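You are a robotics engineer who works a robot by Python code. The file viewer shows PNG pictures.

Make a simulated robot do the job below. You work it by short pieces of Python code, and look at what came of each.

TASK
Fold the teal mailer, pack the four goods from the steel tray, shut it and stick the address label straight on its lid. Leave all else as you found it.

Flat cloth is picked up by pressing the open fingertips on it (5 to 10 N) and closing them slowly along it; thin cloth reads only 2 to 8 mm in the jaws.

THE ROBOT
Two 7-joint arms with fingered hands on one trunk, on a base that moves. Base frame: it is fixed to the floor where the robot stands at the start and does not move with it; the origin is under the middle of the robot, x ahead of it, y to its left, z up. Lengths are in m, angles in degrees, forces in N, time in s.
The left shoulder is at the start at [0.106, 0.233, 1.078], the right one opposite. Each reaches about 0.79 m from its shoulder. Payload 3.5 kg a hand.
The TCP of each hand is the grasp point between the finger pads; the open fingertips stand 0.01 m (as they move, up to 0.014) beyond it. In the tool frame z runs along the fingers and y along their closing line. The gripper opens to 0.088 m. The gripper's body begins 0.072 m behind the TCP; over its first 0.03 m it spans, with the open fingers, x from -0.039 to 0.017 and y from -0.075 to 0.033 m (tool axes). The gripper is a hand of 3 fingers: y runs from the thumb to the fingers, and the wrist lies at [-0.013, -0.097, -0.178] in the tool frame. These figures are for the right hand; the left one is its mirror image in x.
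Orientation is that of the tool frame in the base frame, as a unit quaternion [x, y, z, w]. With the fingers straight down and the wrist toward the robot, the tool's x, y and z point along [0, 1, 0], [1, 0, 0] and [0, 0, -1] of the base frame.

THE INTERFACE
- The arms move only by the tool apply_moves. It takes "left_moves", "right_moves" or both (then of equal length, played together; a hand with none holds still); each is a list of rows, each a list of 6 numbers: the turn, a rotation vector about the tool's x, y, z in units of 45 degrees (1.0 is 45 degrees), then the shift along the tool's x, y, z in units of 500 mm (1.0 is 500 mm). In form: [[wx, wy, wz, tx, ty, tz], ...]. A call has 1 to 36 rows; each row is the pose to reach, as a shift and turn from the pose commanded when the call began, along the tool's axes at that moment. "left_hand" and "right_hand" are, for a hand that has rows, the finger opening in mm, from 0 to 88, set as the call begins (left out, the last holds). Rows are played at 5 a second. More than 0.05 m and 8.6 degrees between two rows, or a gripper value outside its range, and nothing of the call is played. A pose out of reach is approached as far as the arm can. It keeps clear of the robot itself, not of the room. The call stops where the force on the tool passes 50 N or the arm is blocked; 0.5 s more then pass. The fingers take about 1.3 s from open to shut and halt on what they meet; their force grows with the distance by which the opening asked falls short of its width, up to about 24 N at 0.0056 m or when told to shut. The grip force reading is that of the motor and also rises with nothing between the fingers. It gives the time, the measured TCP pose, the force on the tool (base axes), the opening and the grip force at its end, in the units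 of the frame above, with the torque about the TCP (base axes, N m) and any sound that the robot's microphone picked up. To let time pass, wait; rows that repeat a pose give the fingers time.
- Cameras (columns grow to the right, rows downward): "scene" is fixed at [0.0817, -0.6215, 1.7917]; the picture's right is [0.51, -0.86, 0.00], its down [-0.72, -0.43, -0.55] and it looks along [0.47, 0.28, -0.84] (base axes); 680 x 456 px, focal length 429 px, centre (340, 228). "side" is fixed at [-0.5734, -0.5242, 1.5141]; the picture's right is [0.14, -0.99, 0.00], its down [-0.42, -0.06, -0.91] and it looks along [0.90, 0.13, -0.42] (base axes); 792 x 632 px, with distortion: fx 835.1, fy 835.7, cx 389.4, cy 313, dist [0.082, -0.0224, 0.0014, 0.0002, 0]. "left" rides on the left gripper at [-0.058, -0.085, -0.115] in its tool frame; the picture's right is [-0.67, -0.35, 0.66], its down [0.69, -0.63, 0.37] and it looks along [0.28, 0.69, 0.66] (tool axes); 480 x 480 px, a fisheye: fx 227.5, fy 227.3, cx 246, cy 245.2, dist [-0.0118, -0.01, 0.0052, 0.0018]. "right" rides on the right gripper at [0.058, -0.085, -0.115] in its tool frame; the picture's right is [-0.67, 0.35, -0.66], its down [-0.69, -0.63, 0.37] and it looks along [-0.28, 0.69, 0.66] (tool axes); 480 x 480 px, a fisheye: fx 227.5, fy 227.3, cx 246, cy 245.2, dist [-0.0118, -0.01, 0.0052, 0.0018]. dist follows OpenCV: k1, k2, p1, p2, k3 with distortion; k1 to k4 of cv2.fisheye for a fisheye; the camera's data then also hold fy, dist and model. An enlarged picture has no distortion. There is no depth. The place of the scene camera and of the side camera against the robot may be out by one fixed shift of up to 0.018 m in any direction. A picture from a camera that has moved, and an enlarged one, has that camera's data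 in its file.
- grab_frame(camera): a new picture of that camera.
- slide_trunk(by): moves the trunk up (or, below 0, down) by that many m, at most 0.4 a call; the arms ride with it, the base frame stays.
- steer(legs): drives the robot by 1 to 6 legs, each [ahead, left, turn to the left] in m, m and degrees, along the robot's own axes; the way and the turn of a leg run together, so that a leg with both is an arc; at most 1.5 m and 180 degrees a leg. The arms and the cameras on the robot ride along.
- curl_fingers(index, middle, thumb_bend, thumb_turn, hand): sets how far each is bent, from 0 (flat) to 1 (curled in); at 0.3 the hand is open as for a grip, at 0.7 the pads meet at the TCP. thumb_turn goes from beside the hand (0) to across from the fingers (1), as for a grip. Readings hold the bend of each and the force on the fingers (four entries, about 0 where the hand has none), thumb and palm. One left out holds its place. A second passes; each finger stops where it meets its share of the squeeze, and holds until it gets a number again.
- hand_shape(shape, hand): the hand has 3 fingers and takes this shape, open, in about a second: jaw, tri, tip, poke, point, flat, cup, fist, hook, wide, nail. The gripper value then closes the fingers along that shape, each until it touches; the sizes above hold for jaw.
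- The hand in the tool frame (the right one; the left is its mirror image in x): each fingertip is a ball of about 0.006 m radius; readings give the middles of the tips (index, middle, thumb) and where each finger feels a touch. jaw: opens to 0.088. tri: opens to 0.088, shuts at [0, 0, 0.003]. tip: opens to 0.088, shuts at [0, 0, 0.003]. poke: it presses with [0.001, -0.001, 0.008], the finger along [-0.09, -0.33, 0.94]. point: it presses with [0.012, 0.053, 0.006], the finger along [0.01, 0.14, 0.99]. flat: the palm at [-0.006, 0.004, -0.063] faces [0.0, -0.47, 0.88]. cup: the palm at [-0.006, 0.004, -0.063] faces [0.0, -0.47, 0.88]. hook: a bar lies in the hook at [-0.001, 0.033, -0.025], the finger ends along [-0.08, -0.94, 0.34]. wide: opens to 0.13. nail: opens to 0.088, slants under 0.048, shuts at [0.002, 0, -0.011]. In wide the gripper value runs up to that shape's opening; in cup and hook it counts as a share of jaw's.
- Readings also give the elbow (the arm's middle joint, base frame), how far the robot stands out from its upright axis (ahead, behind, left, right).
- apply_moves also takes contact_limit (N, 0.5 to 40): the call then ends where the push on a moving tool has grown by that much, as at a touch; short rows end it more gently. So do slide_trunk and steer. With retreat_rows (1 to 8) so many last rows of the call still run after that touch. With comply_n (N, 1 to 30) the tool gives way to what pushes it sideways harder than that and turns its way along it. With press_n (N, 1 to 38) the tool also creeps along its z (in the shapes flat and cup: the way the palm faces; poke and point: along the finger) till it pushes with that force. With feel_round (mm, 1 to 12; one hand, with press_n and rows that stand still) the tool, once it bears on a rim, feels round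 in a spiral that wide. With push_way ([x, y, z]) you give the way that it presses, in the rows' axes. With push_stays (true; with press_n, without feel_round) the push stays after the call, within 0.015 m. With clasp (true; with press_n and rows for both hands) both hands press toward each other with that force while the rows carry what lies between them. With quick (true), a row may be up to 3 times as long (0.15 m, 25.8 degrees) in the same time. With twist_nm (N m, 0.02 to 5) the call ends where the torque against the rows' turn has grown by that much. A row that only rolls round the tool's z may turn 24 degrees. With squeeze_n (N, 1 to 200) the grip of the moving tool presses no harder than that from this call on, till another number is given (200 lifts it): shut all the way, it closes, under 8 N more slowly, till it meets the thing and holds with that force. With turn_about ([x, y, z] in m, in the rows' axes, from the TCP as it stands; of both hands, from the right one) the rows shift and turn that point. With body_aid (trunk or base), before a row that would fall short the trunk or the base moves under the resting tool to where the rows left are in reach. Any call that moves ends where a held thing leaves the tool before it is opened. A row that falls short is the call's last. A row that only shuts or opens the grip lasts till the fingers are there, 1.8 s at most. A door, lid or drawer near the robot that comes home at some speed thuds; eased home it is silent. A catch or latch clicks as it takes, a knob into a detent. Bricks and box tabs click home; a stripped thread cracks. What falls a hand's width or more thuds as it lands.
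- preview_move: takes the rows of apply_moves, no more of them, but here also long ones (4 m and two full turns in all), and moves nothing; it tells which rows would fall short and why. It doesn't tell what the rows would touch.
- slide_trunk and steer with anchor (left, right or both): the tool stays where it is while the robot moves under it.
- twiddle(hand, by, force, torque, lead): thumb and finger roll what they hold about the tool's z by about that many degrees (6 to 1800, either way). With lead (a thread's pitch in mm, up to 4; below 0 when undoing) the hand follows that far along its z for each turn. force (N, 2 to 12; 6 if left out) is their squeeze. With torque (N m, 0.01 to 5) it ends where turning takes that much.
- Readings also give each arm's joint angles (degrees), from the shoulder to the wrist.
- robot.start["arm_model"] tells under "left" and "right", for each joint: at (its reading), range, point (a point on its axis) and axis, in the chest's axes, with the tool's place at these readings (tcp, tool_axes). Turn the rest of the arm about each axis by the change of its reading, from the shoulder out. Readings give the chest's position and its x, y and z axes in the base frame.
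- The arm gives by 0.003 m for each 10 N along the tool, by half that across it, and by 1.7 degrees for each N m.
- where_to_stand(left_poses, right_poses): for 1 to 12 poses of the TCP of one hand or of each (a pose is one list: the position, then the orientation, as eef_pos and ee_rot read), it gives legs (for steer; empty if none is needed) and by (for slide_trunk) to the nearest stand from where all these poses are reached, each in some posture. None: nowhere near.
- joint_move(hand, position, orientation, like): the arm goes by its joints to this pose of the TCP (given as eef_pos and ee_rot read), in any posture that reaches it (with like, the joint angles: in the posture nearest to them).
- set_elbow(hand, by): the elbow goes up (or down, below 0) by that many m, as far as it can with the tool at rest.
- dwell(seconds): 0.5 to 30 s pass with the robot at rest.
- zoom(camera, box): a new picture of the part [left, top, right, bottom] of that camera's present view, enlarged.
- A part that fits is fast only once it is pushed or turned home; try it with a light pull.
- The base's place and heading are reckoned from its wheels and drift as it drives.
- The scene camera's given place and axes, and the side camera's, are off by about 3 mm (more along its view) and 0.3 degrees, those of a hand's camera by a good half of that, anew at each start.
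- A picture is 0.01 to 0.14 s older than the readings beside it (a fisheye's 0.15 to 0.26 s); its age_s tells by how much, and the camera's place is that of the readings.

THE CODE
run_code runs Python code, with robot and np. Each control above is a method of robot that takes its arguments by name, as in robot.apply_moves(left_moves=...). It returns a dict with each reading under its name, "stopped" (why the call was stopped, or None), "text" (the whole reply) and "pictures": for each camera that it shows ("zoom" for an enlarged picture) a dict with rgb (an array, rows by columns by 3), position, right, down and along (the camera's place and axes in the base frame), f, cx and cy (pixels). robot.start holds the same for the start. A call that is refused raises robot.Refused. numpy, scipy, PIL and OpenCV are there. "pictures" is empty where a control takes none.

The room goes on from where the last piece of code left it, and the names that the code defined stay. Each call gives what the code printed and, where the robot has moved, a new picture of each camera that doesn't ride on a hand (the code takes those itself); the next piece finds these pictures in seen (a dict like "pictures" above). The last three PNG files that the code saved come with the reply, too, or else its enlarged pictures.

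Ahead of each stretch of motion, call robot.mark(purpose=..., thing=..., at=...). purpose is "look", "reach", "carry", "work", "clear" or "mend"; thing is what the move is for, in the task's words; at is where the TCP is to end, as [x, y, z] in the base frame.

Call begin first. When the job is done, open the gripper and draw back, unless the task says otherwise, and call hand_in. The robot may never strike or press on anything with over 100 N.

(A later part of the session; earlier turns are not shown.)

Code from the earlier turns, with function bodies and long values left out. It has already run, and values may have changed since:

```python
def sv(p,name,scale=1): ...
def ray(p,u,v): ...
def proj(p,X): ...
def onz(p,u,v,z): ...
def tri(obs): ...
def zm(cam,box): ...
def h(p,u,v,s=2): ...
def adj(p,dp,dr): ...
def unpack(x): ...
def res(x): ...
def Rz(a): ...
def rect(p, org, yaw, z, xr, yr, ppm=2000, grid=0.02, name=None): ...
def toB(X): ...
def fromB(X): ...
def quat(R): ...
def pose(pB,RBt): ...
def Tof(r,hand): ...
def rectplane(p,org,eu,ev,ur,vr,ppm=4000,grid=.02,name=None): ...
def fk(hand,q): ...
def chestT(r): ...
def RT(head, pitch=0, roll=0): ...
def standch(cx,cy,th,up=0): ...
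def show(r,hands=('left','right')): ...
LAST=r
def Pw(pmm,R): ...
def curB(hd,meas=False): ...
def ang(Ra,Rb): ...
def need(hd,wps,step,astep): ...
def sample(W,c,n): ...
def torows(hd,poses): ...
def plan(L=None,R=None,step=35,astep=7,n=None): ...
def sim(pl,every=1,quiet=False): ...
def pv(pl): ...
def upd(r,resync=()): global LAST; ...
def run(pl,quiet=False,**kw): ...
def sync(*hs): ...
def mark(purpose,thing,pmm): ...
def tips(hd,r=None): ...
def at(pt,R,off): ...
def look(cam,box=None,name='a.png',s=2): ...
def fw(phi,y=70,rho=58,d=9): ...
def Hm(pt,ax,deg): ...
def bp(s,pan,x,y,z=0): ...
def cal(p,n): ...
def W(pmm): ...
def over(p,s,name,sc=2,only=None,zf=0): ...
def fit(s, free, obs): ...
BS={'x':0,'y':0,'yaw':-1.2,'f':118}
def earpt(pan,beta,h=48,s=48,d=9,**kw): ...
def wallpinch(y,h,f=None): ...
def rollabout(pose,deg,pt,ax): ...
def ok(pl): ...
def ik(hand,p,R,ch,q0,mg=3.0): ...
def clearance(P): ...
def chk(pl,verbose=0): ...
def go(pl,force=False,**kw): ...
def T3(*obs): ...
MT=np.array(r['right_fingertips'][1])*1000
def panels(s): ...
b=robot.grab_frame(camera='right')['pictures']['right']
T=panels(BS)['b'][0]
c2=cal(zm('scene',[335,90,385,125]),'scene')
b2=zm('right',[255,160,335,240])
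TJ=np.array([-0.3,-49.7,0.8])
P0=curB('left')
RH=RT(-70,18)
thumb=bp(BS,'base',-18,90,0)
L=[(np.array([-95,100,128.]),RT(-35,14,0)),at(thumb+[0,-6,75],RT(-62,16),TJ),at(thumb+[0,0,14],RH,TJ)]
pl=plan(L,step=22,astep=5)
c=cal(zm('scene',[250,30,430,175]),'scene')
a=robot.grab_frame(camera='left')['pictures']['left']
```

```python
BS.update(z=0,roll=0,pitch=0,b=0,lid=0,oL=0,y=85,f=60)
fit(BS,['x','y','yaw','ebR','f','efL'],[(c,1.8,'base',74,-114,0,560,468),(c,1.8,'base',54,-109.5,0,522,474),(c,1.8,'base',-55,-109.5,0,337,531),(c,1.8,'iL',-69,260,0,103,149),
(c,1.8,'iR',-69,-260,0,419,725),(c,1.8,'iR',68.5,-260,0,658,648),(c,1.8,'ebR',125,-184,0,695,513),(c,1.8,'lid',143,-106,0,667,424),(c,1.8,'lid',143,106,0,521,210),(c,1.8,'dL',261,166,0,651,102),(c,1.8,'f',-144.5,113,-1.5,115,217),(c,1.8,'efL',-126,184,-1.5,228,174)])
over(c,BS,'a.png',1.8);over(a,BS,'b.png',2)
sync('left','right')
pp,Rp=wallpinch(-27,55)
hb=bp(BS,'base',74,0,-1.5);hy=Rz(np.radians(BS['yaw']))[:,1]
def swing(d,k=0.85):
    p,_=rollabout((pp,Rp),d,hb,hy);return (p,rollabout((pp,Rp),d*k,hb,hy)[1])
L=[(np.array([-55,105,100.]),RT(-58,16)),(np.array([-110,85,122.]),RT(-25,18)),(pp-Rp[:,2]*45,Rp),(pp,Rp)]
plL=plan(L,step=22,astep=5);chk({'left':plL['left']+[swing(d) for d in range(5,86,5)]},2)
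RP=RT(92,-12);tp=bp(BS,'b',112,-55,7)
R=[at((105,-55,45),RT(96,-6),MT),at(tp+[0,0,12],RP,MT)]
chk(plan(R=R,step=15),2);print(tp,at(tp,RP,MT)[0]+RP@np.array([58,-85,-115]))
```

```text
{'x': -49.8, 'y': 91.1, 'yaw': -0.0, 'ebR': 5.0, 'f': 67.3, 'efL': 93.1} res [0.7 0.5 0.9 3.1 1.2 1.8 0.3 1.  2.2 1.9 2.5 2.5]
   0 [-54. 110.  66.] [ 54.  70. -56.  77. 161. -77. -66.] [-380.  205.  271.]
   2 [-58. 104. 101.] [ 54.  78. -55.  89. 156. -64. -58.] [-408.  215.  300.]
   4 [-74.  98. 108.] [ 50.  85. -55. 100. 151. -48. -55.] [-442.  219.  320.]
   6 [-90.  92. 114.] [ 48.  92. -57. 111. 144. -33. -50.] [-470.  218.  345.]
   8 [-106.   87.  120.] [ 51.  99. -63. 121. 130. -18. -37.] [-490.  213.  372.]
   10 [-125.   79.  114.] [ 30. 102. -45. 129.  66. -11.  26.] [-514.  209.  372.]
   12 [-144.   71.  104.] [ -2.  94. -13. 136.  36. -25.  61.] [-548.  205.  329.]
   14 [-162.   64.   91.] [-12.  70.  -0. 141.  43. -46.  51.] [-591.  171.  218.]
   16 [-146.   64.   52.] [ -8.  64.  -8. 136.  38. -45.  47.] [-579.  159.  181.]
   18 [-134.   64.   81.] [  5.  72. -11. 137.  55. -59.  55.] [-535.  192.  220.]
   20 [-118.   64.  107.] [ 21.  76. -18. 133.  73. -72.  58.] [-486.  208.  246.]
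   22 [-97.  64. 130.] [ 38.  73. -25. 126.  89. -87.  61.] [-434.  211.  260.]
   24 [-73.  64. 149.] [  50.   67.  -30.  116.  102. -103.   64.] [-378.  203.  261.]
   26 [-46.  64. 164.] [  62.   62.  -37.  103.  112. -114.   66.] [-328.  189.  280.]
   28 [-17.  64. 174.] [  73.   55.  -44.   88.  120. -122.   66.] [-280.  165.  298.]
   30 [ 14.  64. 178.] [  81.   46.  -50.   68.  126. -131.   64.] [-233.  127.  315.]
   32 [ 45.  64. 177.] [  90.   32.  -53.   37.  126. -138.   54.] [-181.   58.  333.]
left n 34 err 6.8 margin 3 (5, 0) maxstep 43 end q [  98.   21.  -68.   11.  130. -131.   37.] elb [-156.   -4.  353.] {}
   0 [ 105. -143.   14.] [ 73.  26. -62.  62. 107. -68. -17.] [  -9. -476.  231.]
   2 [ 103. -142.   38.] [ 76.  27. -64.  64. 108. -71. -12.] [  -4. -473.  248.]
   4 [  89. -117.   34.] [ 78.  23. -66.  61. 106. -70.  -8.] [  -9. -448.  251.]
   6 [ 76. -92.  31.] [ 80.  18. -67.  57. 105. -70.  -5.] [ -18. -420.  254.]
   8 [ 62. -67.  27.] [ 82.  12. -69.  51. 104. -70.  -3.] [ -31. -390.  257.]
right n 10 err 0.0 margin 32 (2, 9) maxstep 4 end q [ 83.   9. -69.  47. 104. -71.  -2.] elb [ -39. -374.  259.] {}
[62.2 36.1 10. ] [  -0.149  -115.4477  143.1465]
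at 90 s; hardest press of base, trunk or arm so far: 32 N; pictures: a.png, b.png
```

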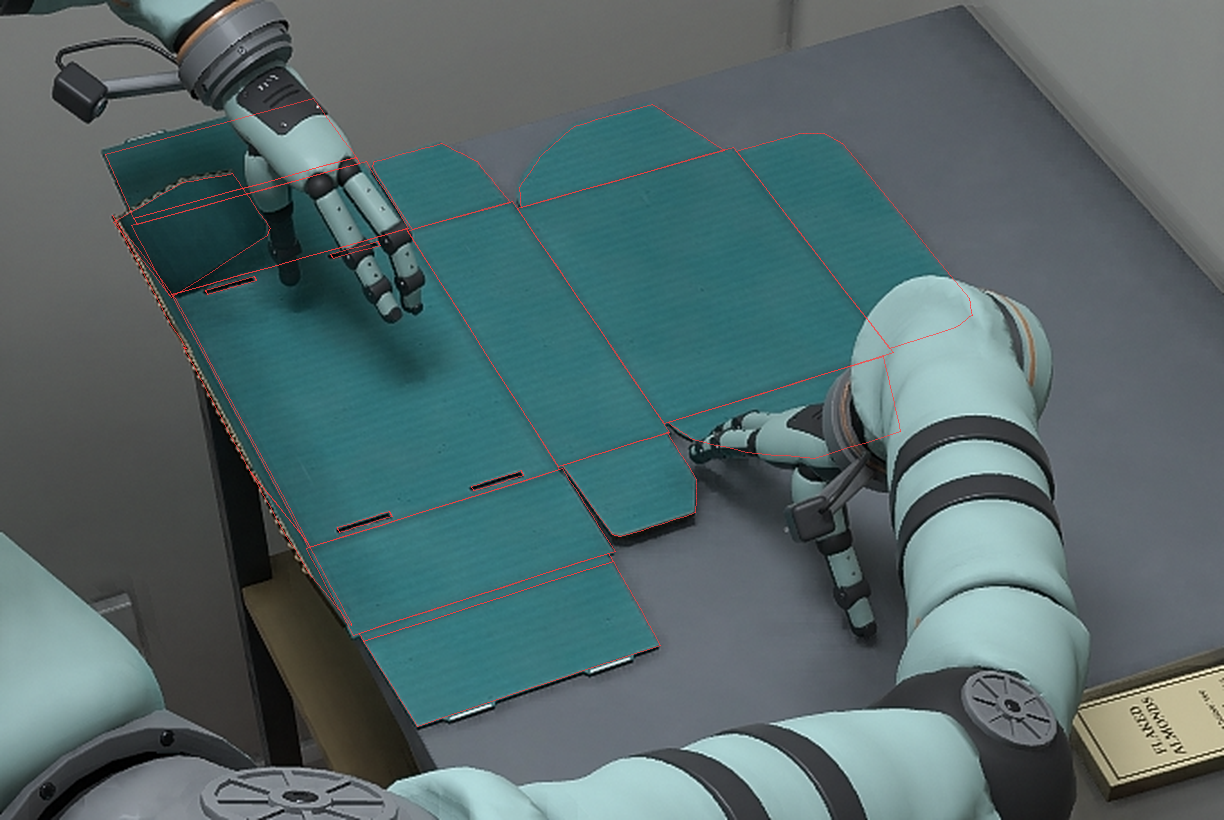

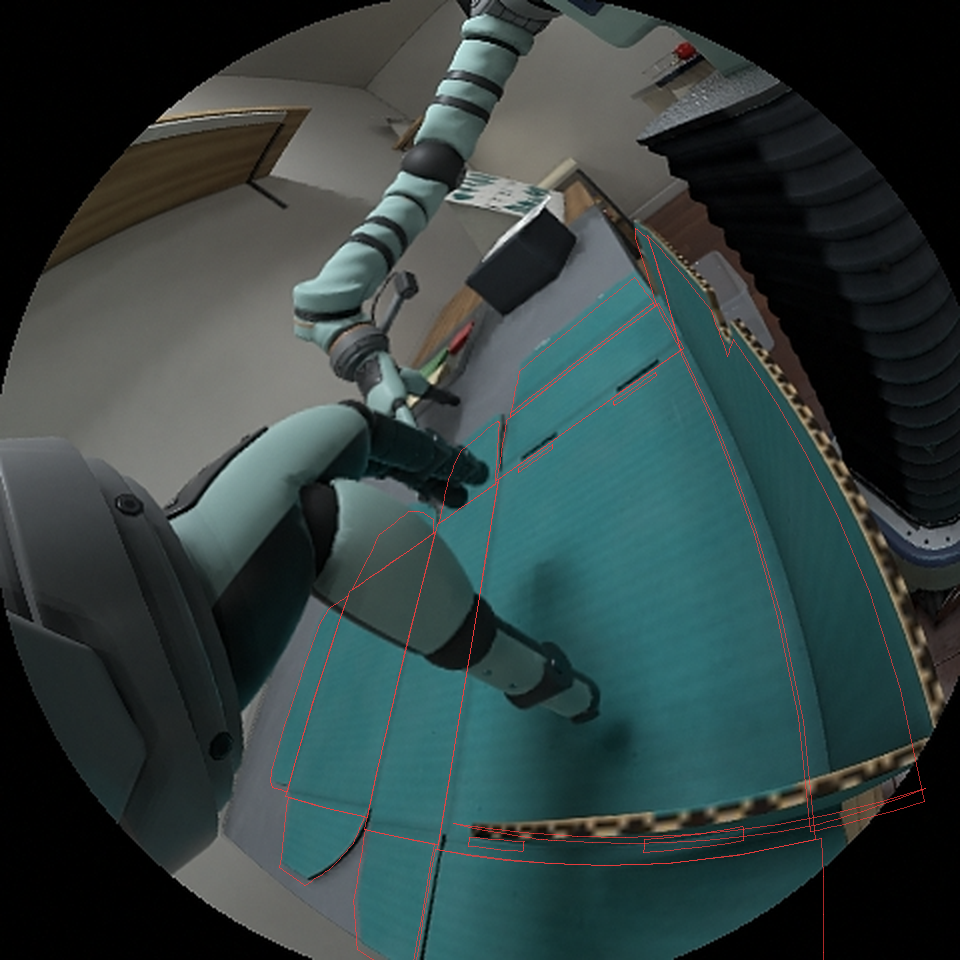

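```python
BS['f']=66
pp,Rp=wallpinch(28,55)
L=[(np.array([-55,112,100.]),RT(-58,16)),(np.array([-105,118,120.]),RT(-25,18)),(np.array([-140,119,98.]),RT(-4,22)),(pp,Rp)]
R=[at((105,-55,42),RT(96,-6),MT),at(tp+[0,0,25],RP,MT),at(tp+[0,0,4],RP,MT)]
pl=plan(L,R,step=22,astep=5)
chk({'left':pl['left']+[swing(d,.75) for d in range(5,76,5)]},3)
mark('reach','teal mailer',pp)
r=go(pl,force=True);print(tips('left'),tips('right'))
c=cal(zm('scene',[250,30,430,175]),'scene');over(c,BS,'a.png',1.8)
```

```text
0 [-54. 113.  67.] [ 54.  70. -55.  76. 161. -77. -66.] [-381.  205.  271.]
   3 [-66. 113. 104.] [ 51.  81. -54.  92. 155. -58. -58.] [-426.  217.  308.]
   6 [-88. 116. 113.] [ 46.  92. -54. 106. 149. -36. -54.] [-471.  218.  341.]
   9 [-110.  118.  117.] [ 46. 101. -61. 119. 136. -14. -43.] [-501.  211.  377.]
   12 [-134.  119.  102.] [  81.  106. -107.  129.  149.   13.  -67.] [-510.  203.  404.]
   15 [-147.  119.   52.] [  70.  101. -108.  130.  129.   34.  -59.] [-491.  212.  381.]
   18 [-128.  119.   94.] [ 115.   98. -144.  129.  161.   24.  -74.] [-468.  202.  428.]
   21 [-99. 119. 130.] [ 118.   94. -129.  122.   75.  -32.   53.] [-443.  198.  443.]
   24 [-61. 119. 158.] [ 121.   82. -125.  109.  109.  -45.   36.] [-384.  182.  466.]
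   27 [-18. 119. 175.] [ 118.   68. -121.   89.  132.  -62.   28.] [-315.  155.  468.]
   30 [ 29. 119. 180.] [ 112.   51. -117.   60.  151.  -83.   24.] [-239.  110.  440.]
left n 31 err 20.6 margin 3 (5, 17) maxstep 116 end q [ 112.   51. -117.   60.  151.  -83.   24.] elb [-239.  110.  440.] {}
left n 16 err 0.0 margin 3 (5, 0) maxstep 35 end q [  70.  101. -108.  130.  129.   34.  -59.] elb [-491.  212.  381.] {}
right n 16 err 0.0 margin 31 (2, 15) maxstep 2 end q [ 83.   8. -69.  46. 103. -70.  -3.] elb [ -42. -373.  254.] {}
  ! left off by 2.6 mm 0.3 deg
t 94.1 stopped: None
  left B mm [-144.8  120.9   51.1] F [-1.7 -0.1 -0.5] w 88.1 g 0.0 elb [-582.  182.  251.] q [-10.  77. -10. 127.  30. -25.  53.]
  right B mm [ 57.2 -53.5  16. ] F [ 0.5  0.3 -0.3] w 132.7 g 0.1 elb [ -46. -373.  254.] q [ 82.   8. -69.  45. 103. -69.  -5.]
   left joints allow a turn about the tool's z of: [20.0, -120.0] | right joints allow a turn about the tool's z of: [90.0, -10.0] | hardest press of base, trunk or arm so far: 32 N | stops so far: 1
[[ -99.2966  115.8425   69.4547]
 [ -98.4685  129.6423   68.7621]
 [-191.0569  120.7766   29.2603]] [[  43.3684   29.3442   20.4113]
 [  62.4767   37.6151   14.3257]
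 [  57.5398 -115.6027   34.8344]]
at 94 s; hardest press of base, trunk or arm so far: 32 N; pictures: scene, side, a.png
```

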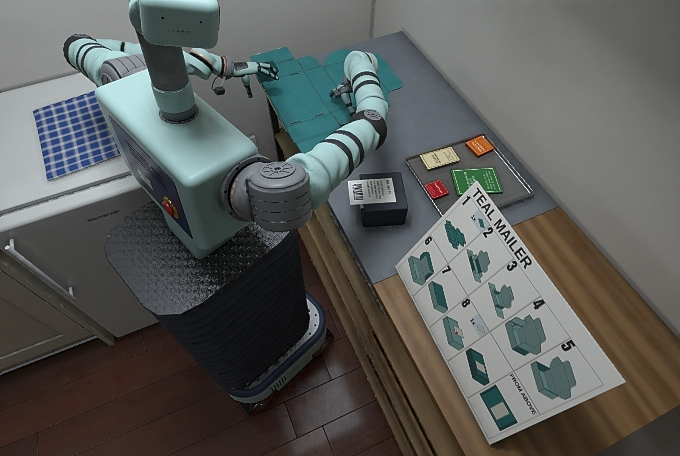

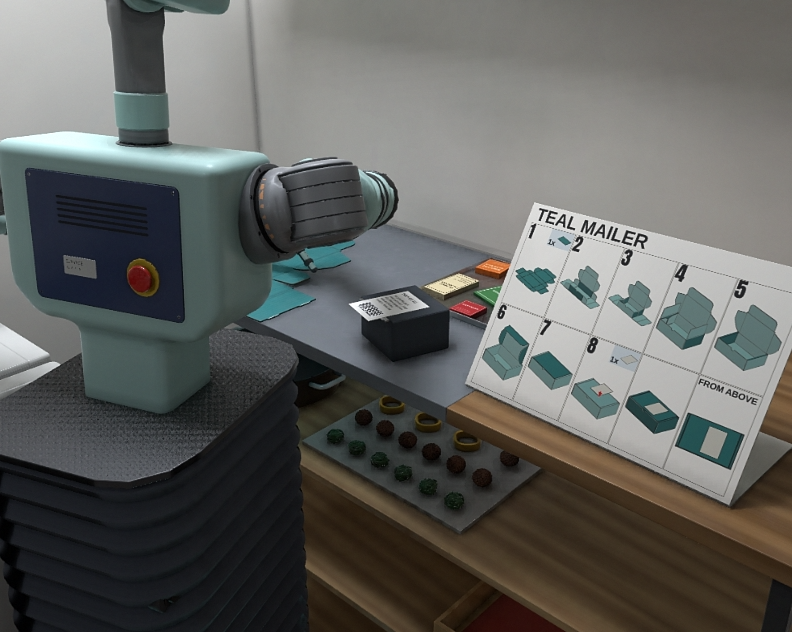

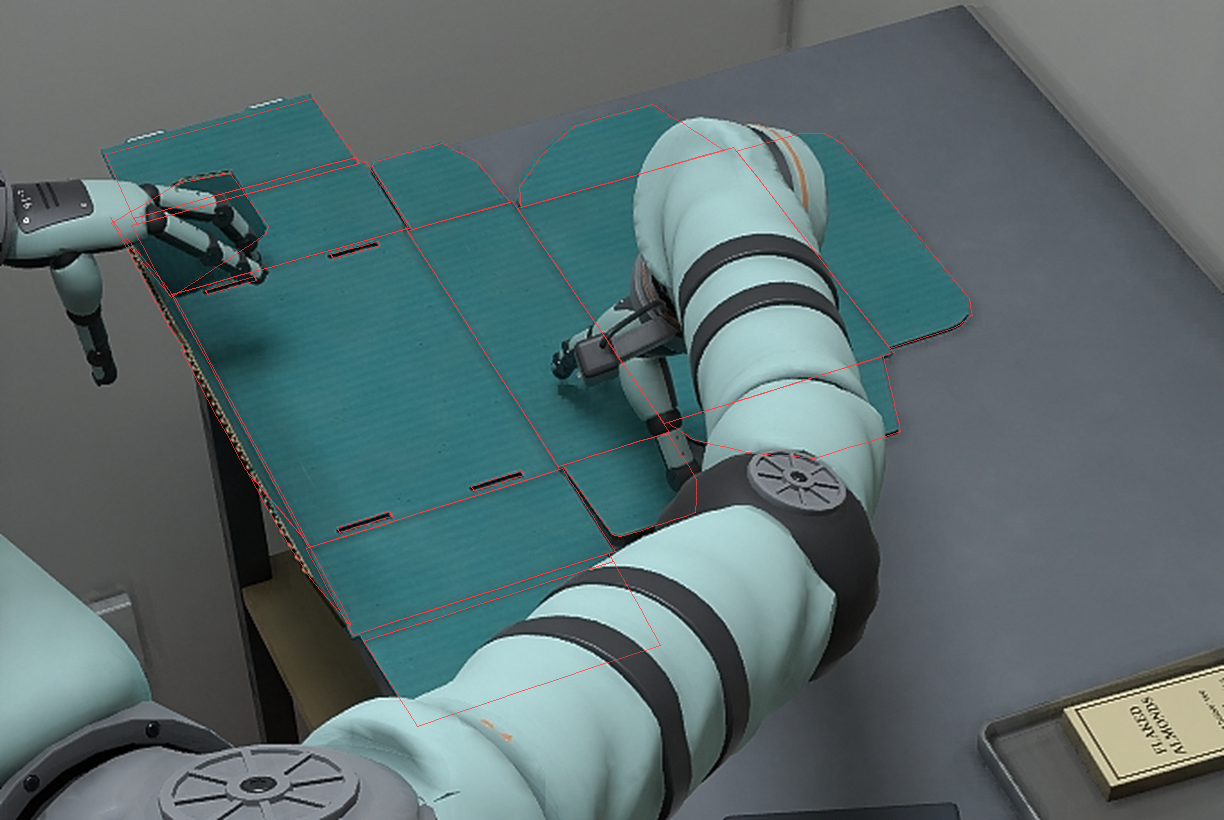

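```python
sync('left','right')
def pressdown(hd,n,rows,**kw):
    p,R=curB(hd)
    return run({hd:rows},press_n=n,push_way=[float(v) for v in R.T@np.array([0,0,-1.])],push_stays=True,**kw)
mark('work','teal mailer',curB('right')[0]-[0,0,5])
p,R=curB('right')
r=pressdown('right',12,[(p+[0,0,-3],R)]*5);print(r['right_finger forces'],r.get('right_touch'),tips('right'))
r=run({'left':[(pp,Rp)]},left_hand=0);print(r['left_finger forces'])
def swing2(d):
    t=dict(BS);t['f']=66-14*d/68;p=bp(t,'f',-74.5-55,28,-1.5);R=RT(BS['yaw'],90-t['f'])
    return (rollabout((p,R),d,hb,hy)[0],rollabout((p,R),d*.95,hb,hy)[1])
pl={'left':[swing2(d) for d in np.arange(4,69,4)]}
chk(pl,3)
```

```text
t 95.6 stopped: None
  right B mm [ 57.1 -52.4   4.1] F [-0.8 -0.8 12.2] w 132.7 g 6.2 elb [ -48. -372.  246.] q [ 80.   7. -68.  44. 102. -67.  -7.]
   right joints allow a turn about the tool's z of: [90.0, -10.0] | hardest press of base, trunk or arm so far: 32 N | stops so far: 1
[0.0, 11.5, 0.1, 0.0, 0.0, 0.0] [None, [-0.0094, 0.0898, -0.0135], None] [[  43.3943   30.2904   10.6675]
 [  62.299    39.5361    5.0311]
 [  57.3978 -115.002    21.2716]]
t 96.3 stopped: None
  left B mm [-148.5  118.    51.9] F [-0.6  0.  -0.4] w 75.0 g 0.1 elb [-580.  183.  253.] q [-10.  77. -10. 127.  30. -26.  53.]
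   left joints allow a turn about the tool's z of: [20.0, -120.0] | hardest press of base, trunk or arm so far: 32 N | stops so far: 1
[0.0, 0.0, 0.1, 0.1, 0.0, 0.1]
   0 [-143.  119.   63.] [ -5.  82. -13. 127.  37. -29.  55.] [-567.  195.  271.]
   3 [-129.  119.   96.] [ 12.  91. -22. 127.  60. -39.  51.] [-529.  210.  319.]
   6 [-109.  119.  126.] [ 31.  88. -29. 123.  83. -58.  46.] [-489.  216.  319.]
   9 [-82. 119. 151.] [ 48.  81. -35. 114.  98. -79.  47.] [-434.  216.  312.]
   12 [-51. 119. 171.] [ 63.  72. -43. 101. 109. -95.  50.] [-372.  205.  316.]
   15 [-16. 119. 184.] [  74.   62.  -50.   83.  117. -109.   50.] [-311.  180.  327.]
left n 17 err 0.0 margin 16 (4, 2) maxstep 9 end q [  78.   58.  -52.   76.  119. -113.   50.] elb [-290.  168.  331.] {}
at 97 s; hardest press of base, trunk or arm so far: 32 N; pictures: scene, side
```

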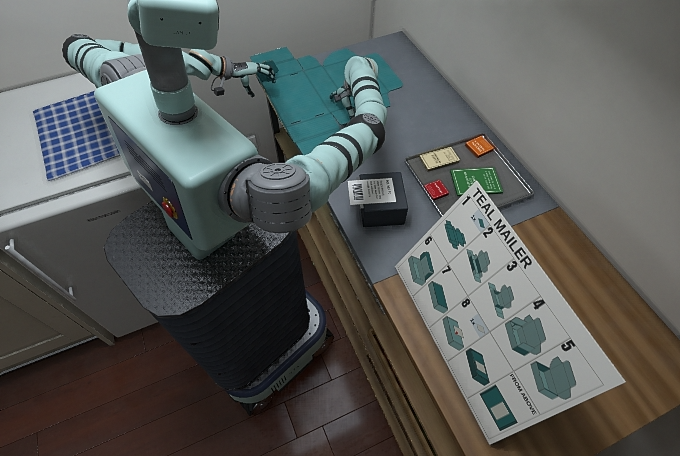

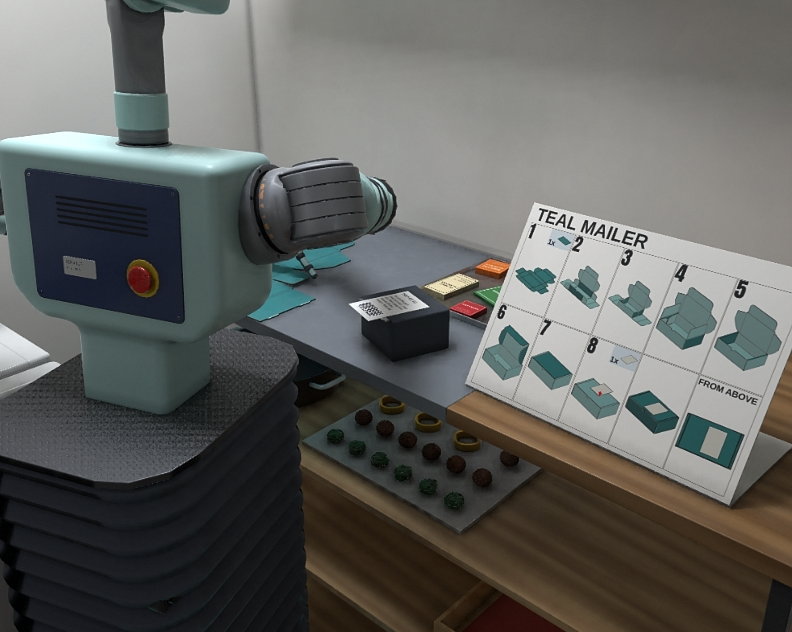

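```python
print(BS)
print({k:(type(v).__name__) for k,v in LAST.items()})
p=cal(zm('scene',[250,30,430,175]),'scene'); sv(p,'s.png',1)
pl_=robot.grab_frame(camera='left')['pictures']['left']; sv(pl_,'l.png',2)
pr_=robot.grab_frame(camera='right')['pictures']['right']; sv(pr_,'r.png',2)
```

```text
{'x': -49.8, 'y': 91.1, 'yaw': -0.0, 'f': 66, 'efL': 93.1, 'roll': 0, 'pitch': 0, 'z': 0, 'ebR': 5.0, 'oR': 0.1, 'b': 0, 'lid': 0, 'oL': 0}
{'stopped': 'NoneType', 'text': 'str', 'time': 'float', 'left_eef_pos': 'list', 'left_ee_rot': 'list', 'left_force': 'list', 'left_ft_torque': 'list', 'left_gripper_width': 'float', 'left_grip_force': 'float', 'left_shape': 'str', 'left_bend': 'list', 'left_finger forces': 'list', 'left_fingertips': 'list', 'left_joint angles': 'list', 'left_elbow': 'list', 'right_eef_pos': 'list', 'right_ee_rot': 'list', 'right_force': 'list', 'right_still pressing with': 'int', 'right_ft_torque': 'list', 'right_gripper_width': 'float', 'right_grip_force': 'float', 'right_shape': 'str', 'right_bend': 'list', 'right_finger forces': 'list', 'right_fingertips': 'list', 'right_touch': 'list', 'right_joint angles': 'list', 'right_elbow': 'list', "left joints allow a turn about the tool's z of": 'list', 'trunk travel left (down, up)': 'list', 'robot x, y, heading': 'list', 'stands out': 'list', 'chest position': 'list', 'chest axes': 'list', 'hardest press of base, trunk or arm so far': 'str', 'stops so far': 'int', 'pictures': 'dict'}
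at 99 s; hardest press of base, trunk or arm so far: 32 N; pictures: s.png, l.png, r.png
```

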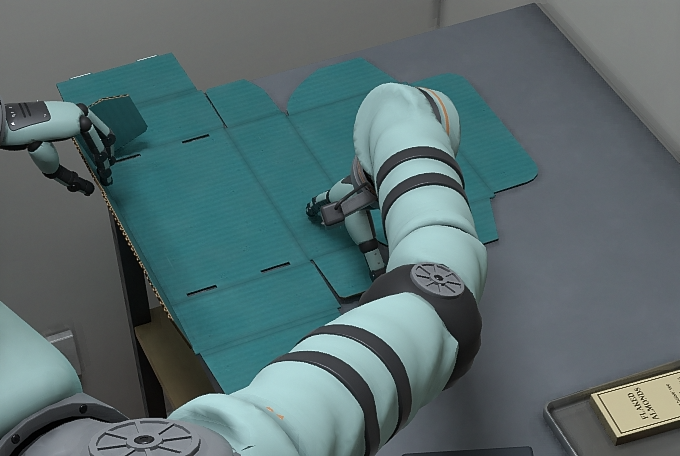

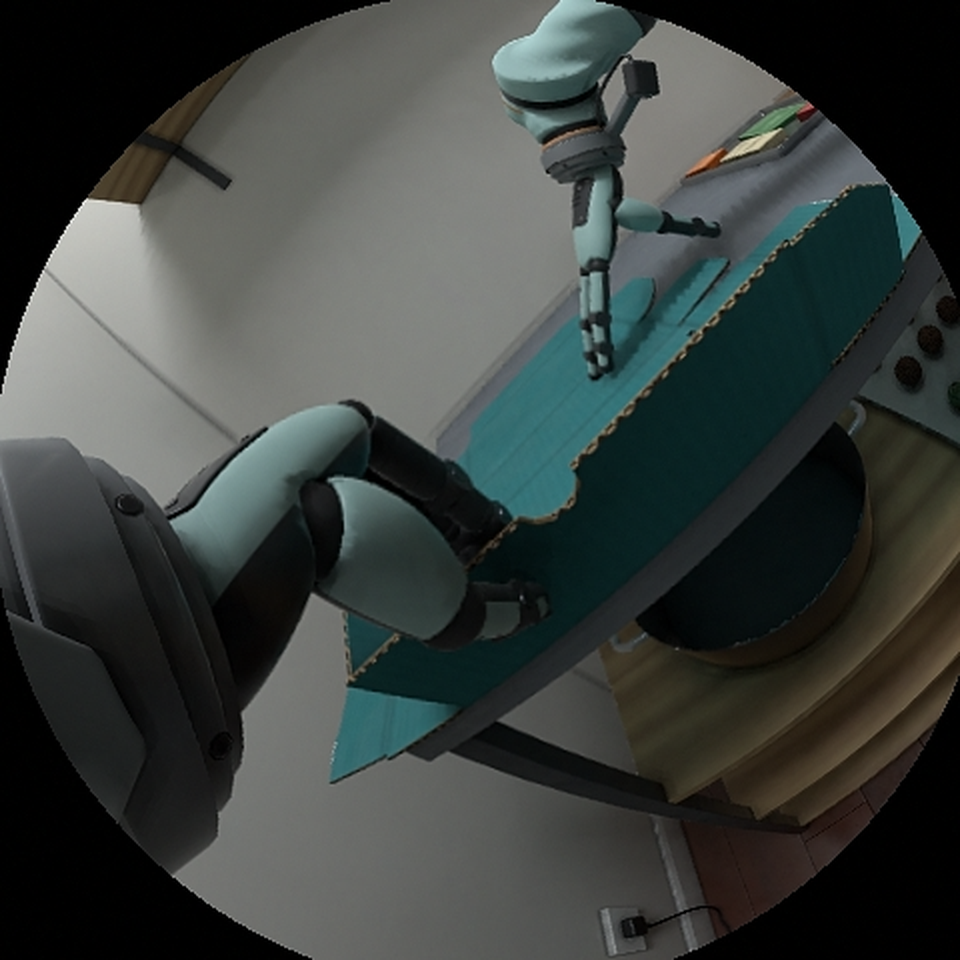

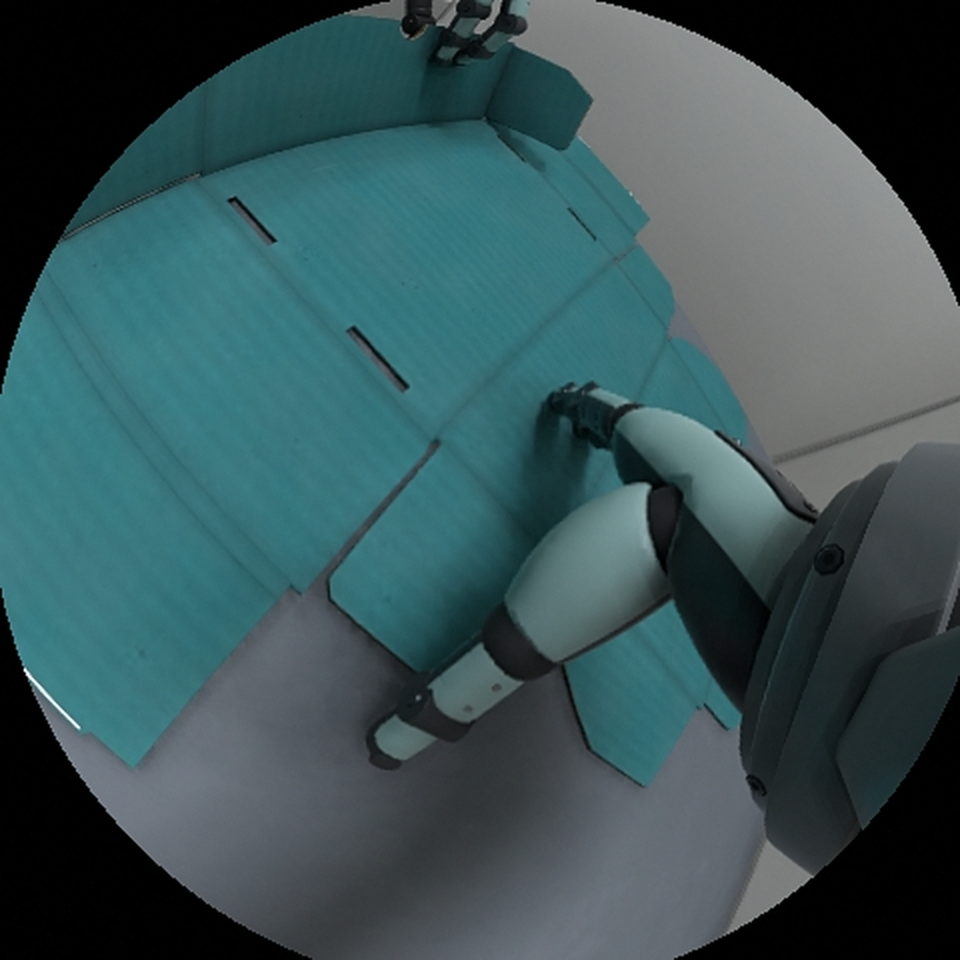

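```python
p=look('scene',None,'s.png',2)
p=look('side',None,'d.png',1)
```

```text
at 99 s; hardest press of base, trunk or arm so far: 32 N; pictures: s.png, d.png
```

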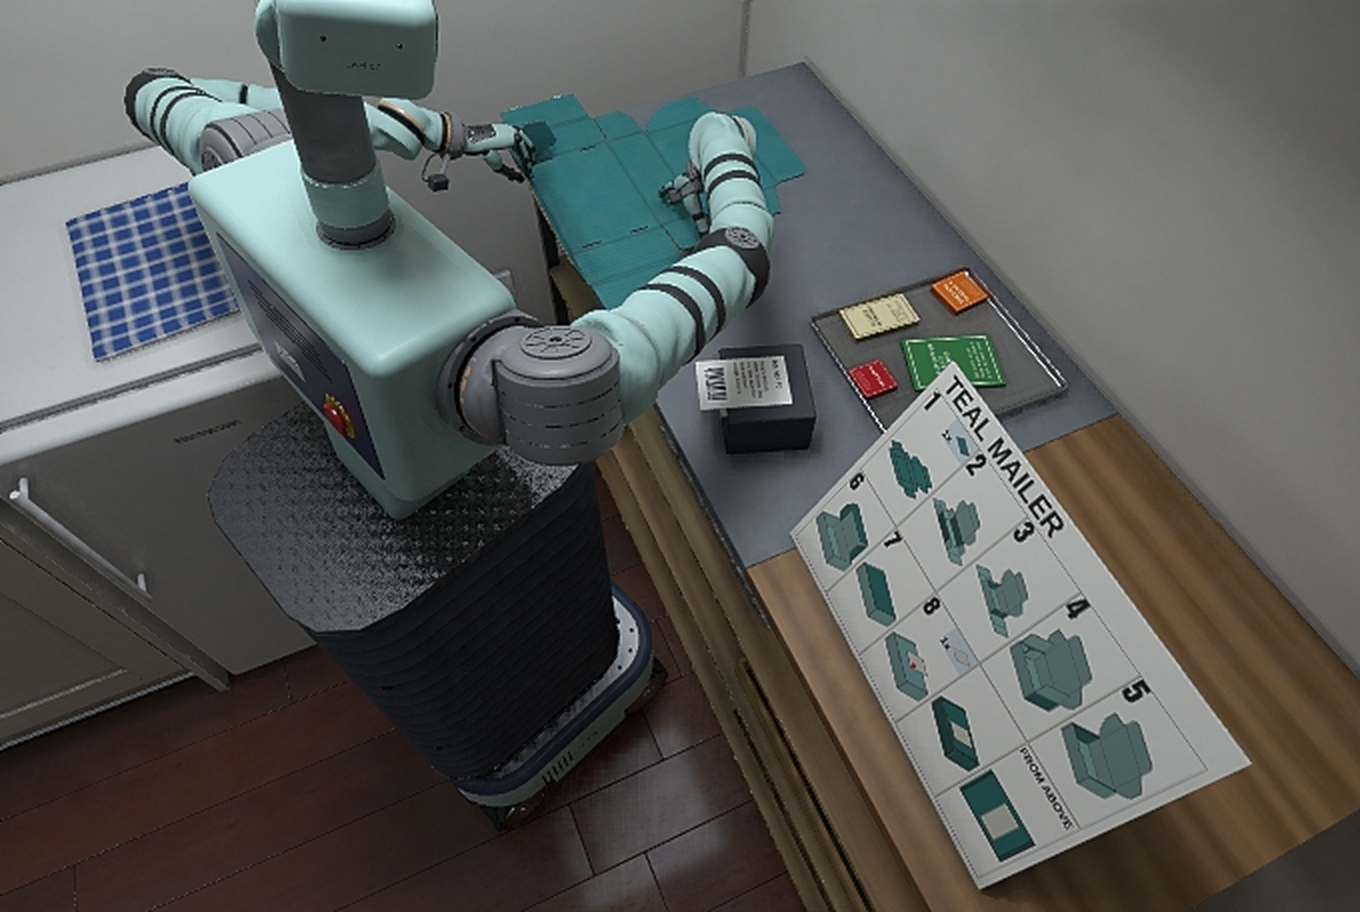

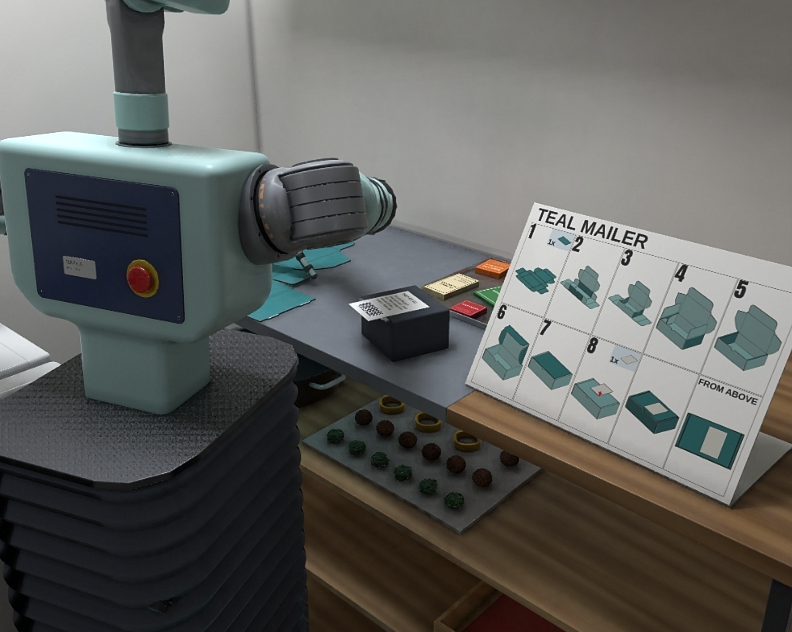

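```python
r=robot.dwell(seconds=0.5);upd(r);show(r)
print(r['left_finger forces'],tips('left').round(1),r.get('left_touch'))
p=zm('side',[480,220,790,480]);sv(p,'card.png',1.6)
p=look('scene',[250,30,430,175],'s.png',1.5)
```

```text
t 99.3 stopped: None
  left B mm [-148.7  118.5   51.5] F [0.7 0.2 0.3] w 0.4 g 23.7 elb [-580.  183.  253.] q [-10.  77. -10. 127.  30. -26.  53.]
  right B mm [ 57.8 -51.1   4.9] F [ 0.9  1.1 13. ] w 132.6 g 6.2 elb [ -50. -375.  249.] q [ 80.   7. -68.  44. 102. -66.  -8.]
   hardest press of base, trunk or arm so far: 32 N | stops so far: 1
[14.5, 5.8, 0.0, 0.0, 20.9, 0.0] [[-146.4  112.5   48.8]
 [-145.5  127.    50.1]
 [-155.1  117.1   46.7]] [[-0.0062, -0.0011, 0.0034], [0.0089, -0.0013, 0.0023], [-0.0014, -0.0039, 0.003]]
at 99 s; hardest press of base, trunk or arm so far: 32 N; pictures: scene, side, card.png, s.png
```

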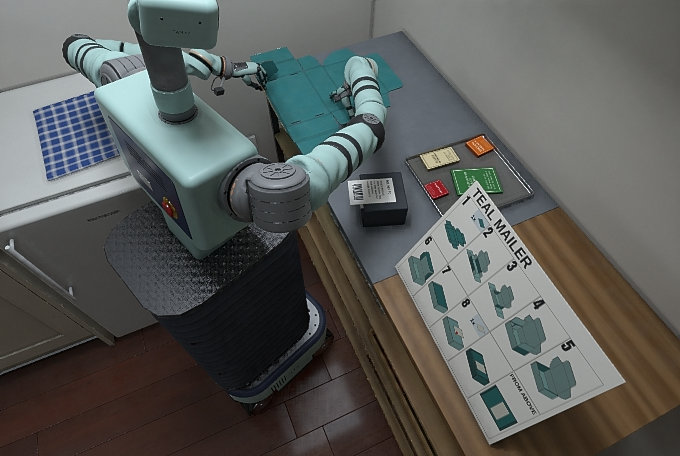

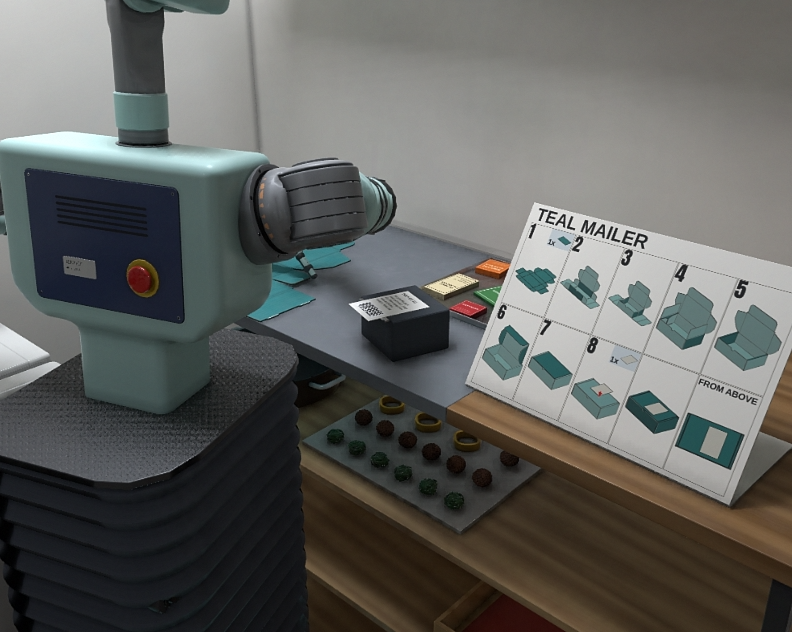

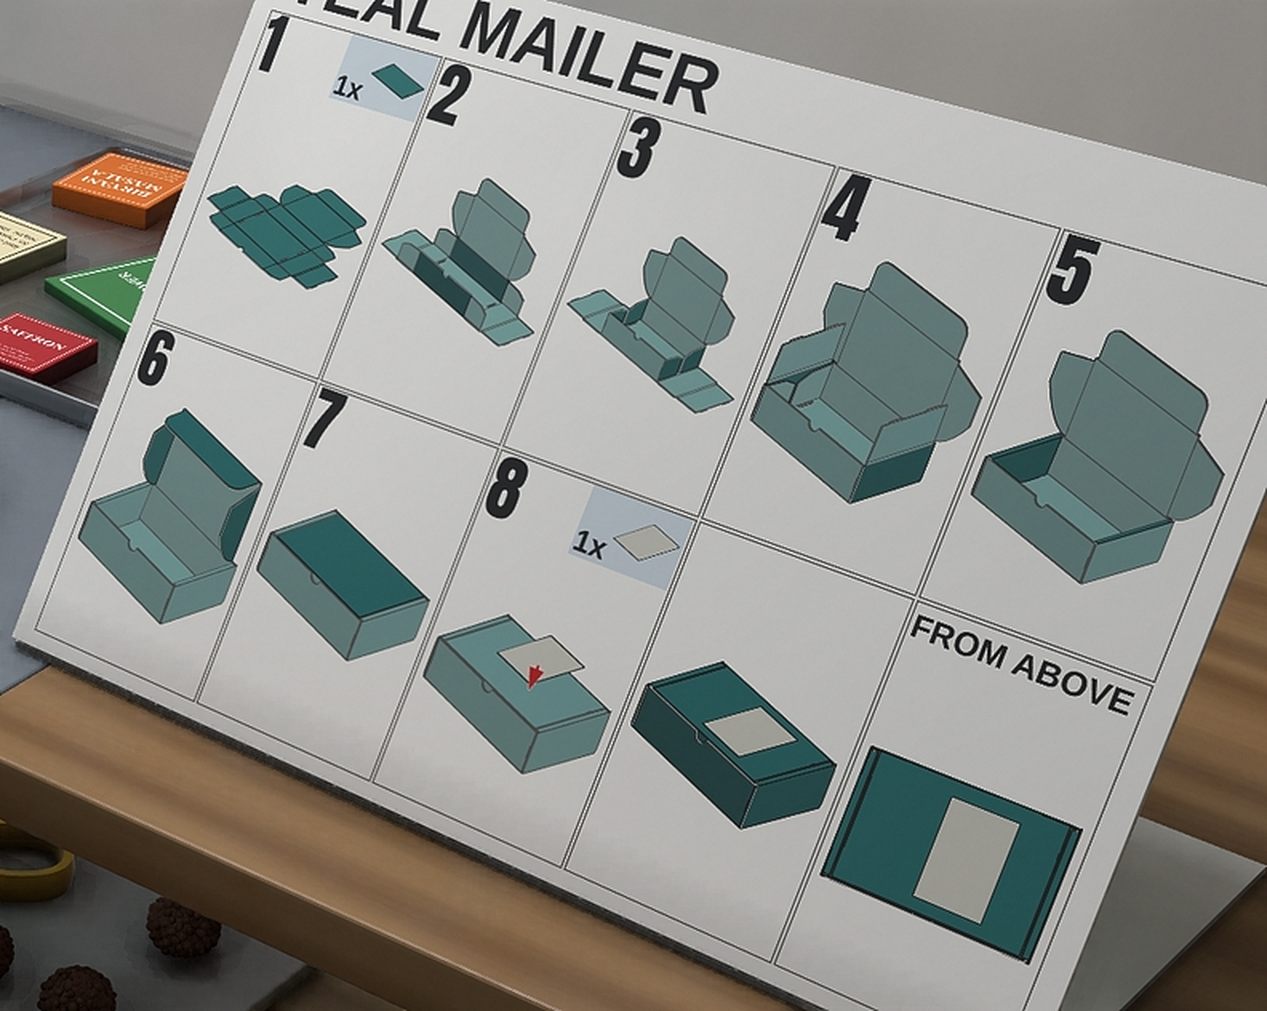

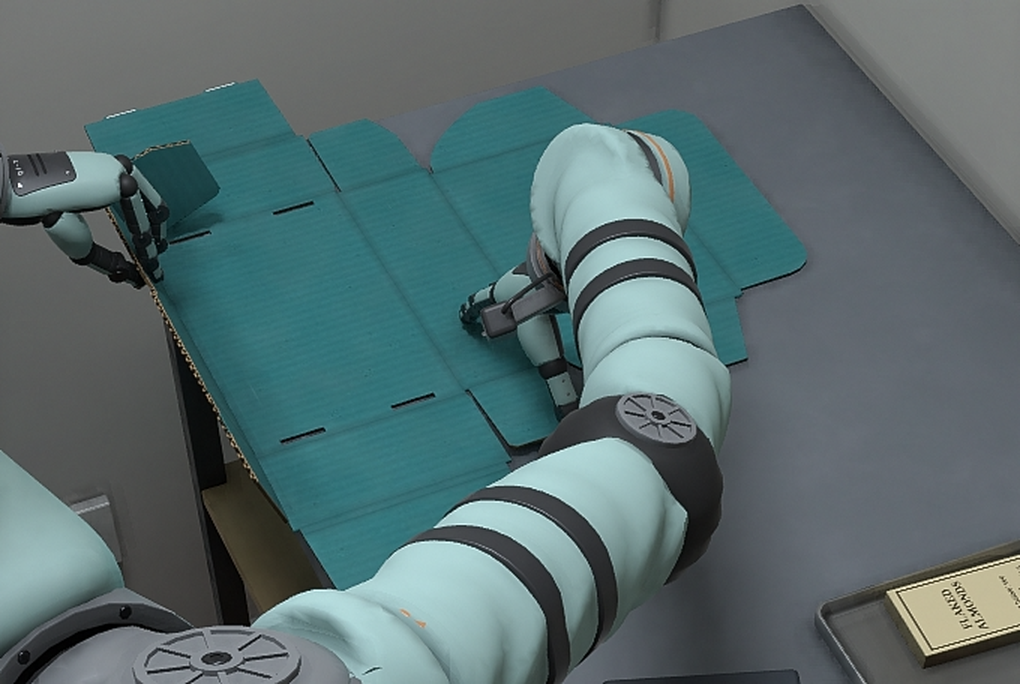

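```python
mark('work','teal mailer: crease of the back wall',swing2(68)[0])
pl={'left':[swing2(d) for d in np.arange(4,69,4)]}
r=go(pl,contact_limit=None) if False else go(pl)
show(r,('right',));print(r['left_finger forces'],r['right_finger forces'])
p=look('scene',[250,10,430,155],'s.png',1.5)
pr=look('right',None,'r.png',2)
pl_=look('left',None,'l.png',2)
```

```text
left n 17 err 0.0 margin 16 (4, 2) maxstep 9 end q [  78.   58.  -52.   76.  119. -113.   50.] elb [-290.  168.  331.] {}
t 103.2 stopped: None
  left B mm [ -5.9 118.3 187.8] F [-1.   2.1 -2.8] w 0.4 g 24.1 elb [-296.  170.  339.] q [  78.   60.  -53.   79.  120. -112.   51.]
   left joints allow a turn about the tool's z of: [60.0, -110.0] | hardest press of base, trunk or arm so far: 32 N | stops so far: 1
t 103.2 stopped: None
  right B mm [ 58.7 -52.7   2.7] F [ 0.4  1.  10.9] w 135.2 g 5.9 elb [ -48. -373.  247.] q [ 80.   7. -68.  44. 101. -67.  -7.]
   left joints allow a turn about the tool's z of: [60.0, -110.0] | hardest press of base, trunk or arm so far: 32 N | stops so far: 1
[16.1, 8.0, 0.0, 0.1, 23.5, 0.0] [3.4, 7.8, 0.0, 0.0, 0.1, 0.0]
at 103 s; hardest press of base, trunk or arm so far: 32 N; pictures: scene, side, s.png, r.png, l.png
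```

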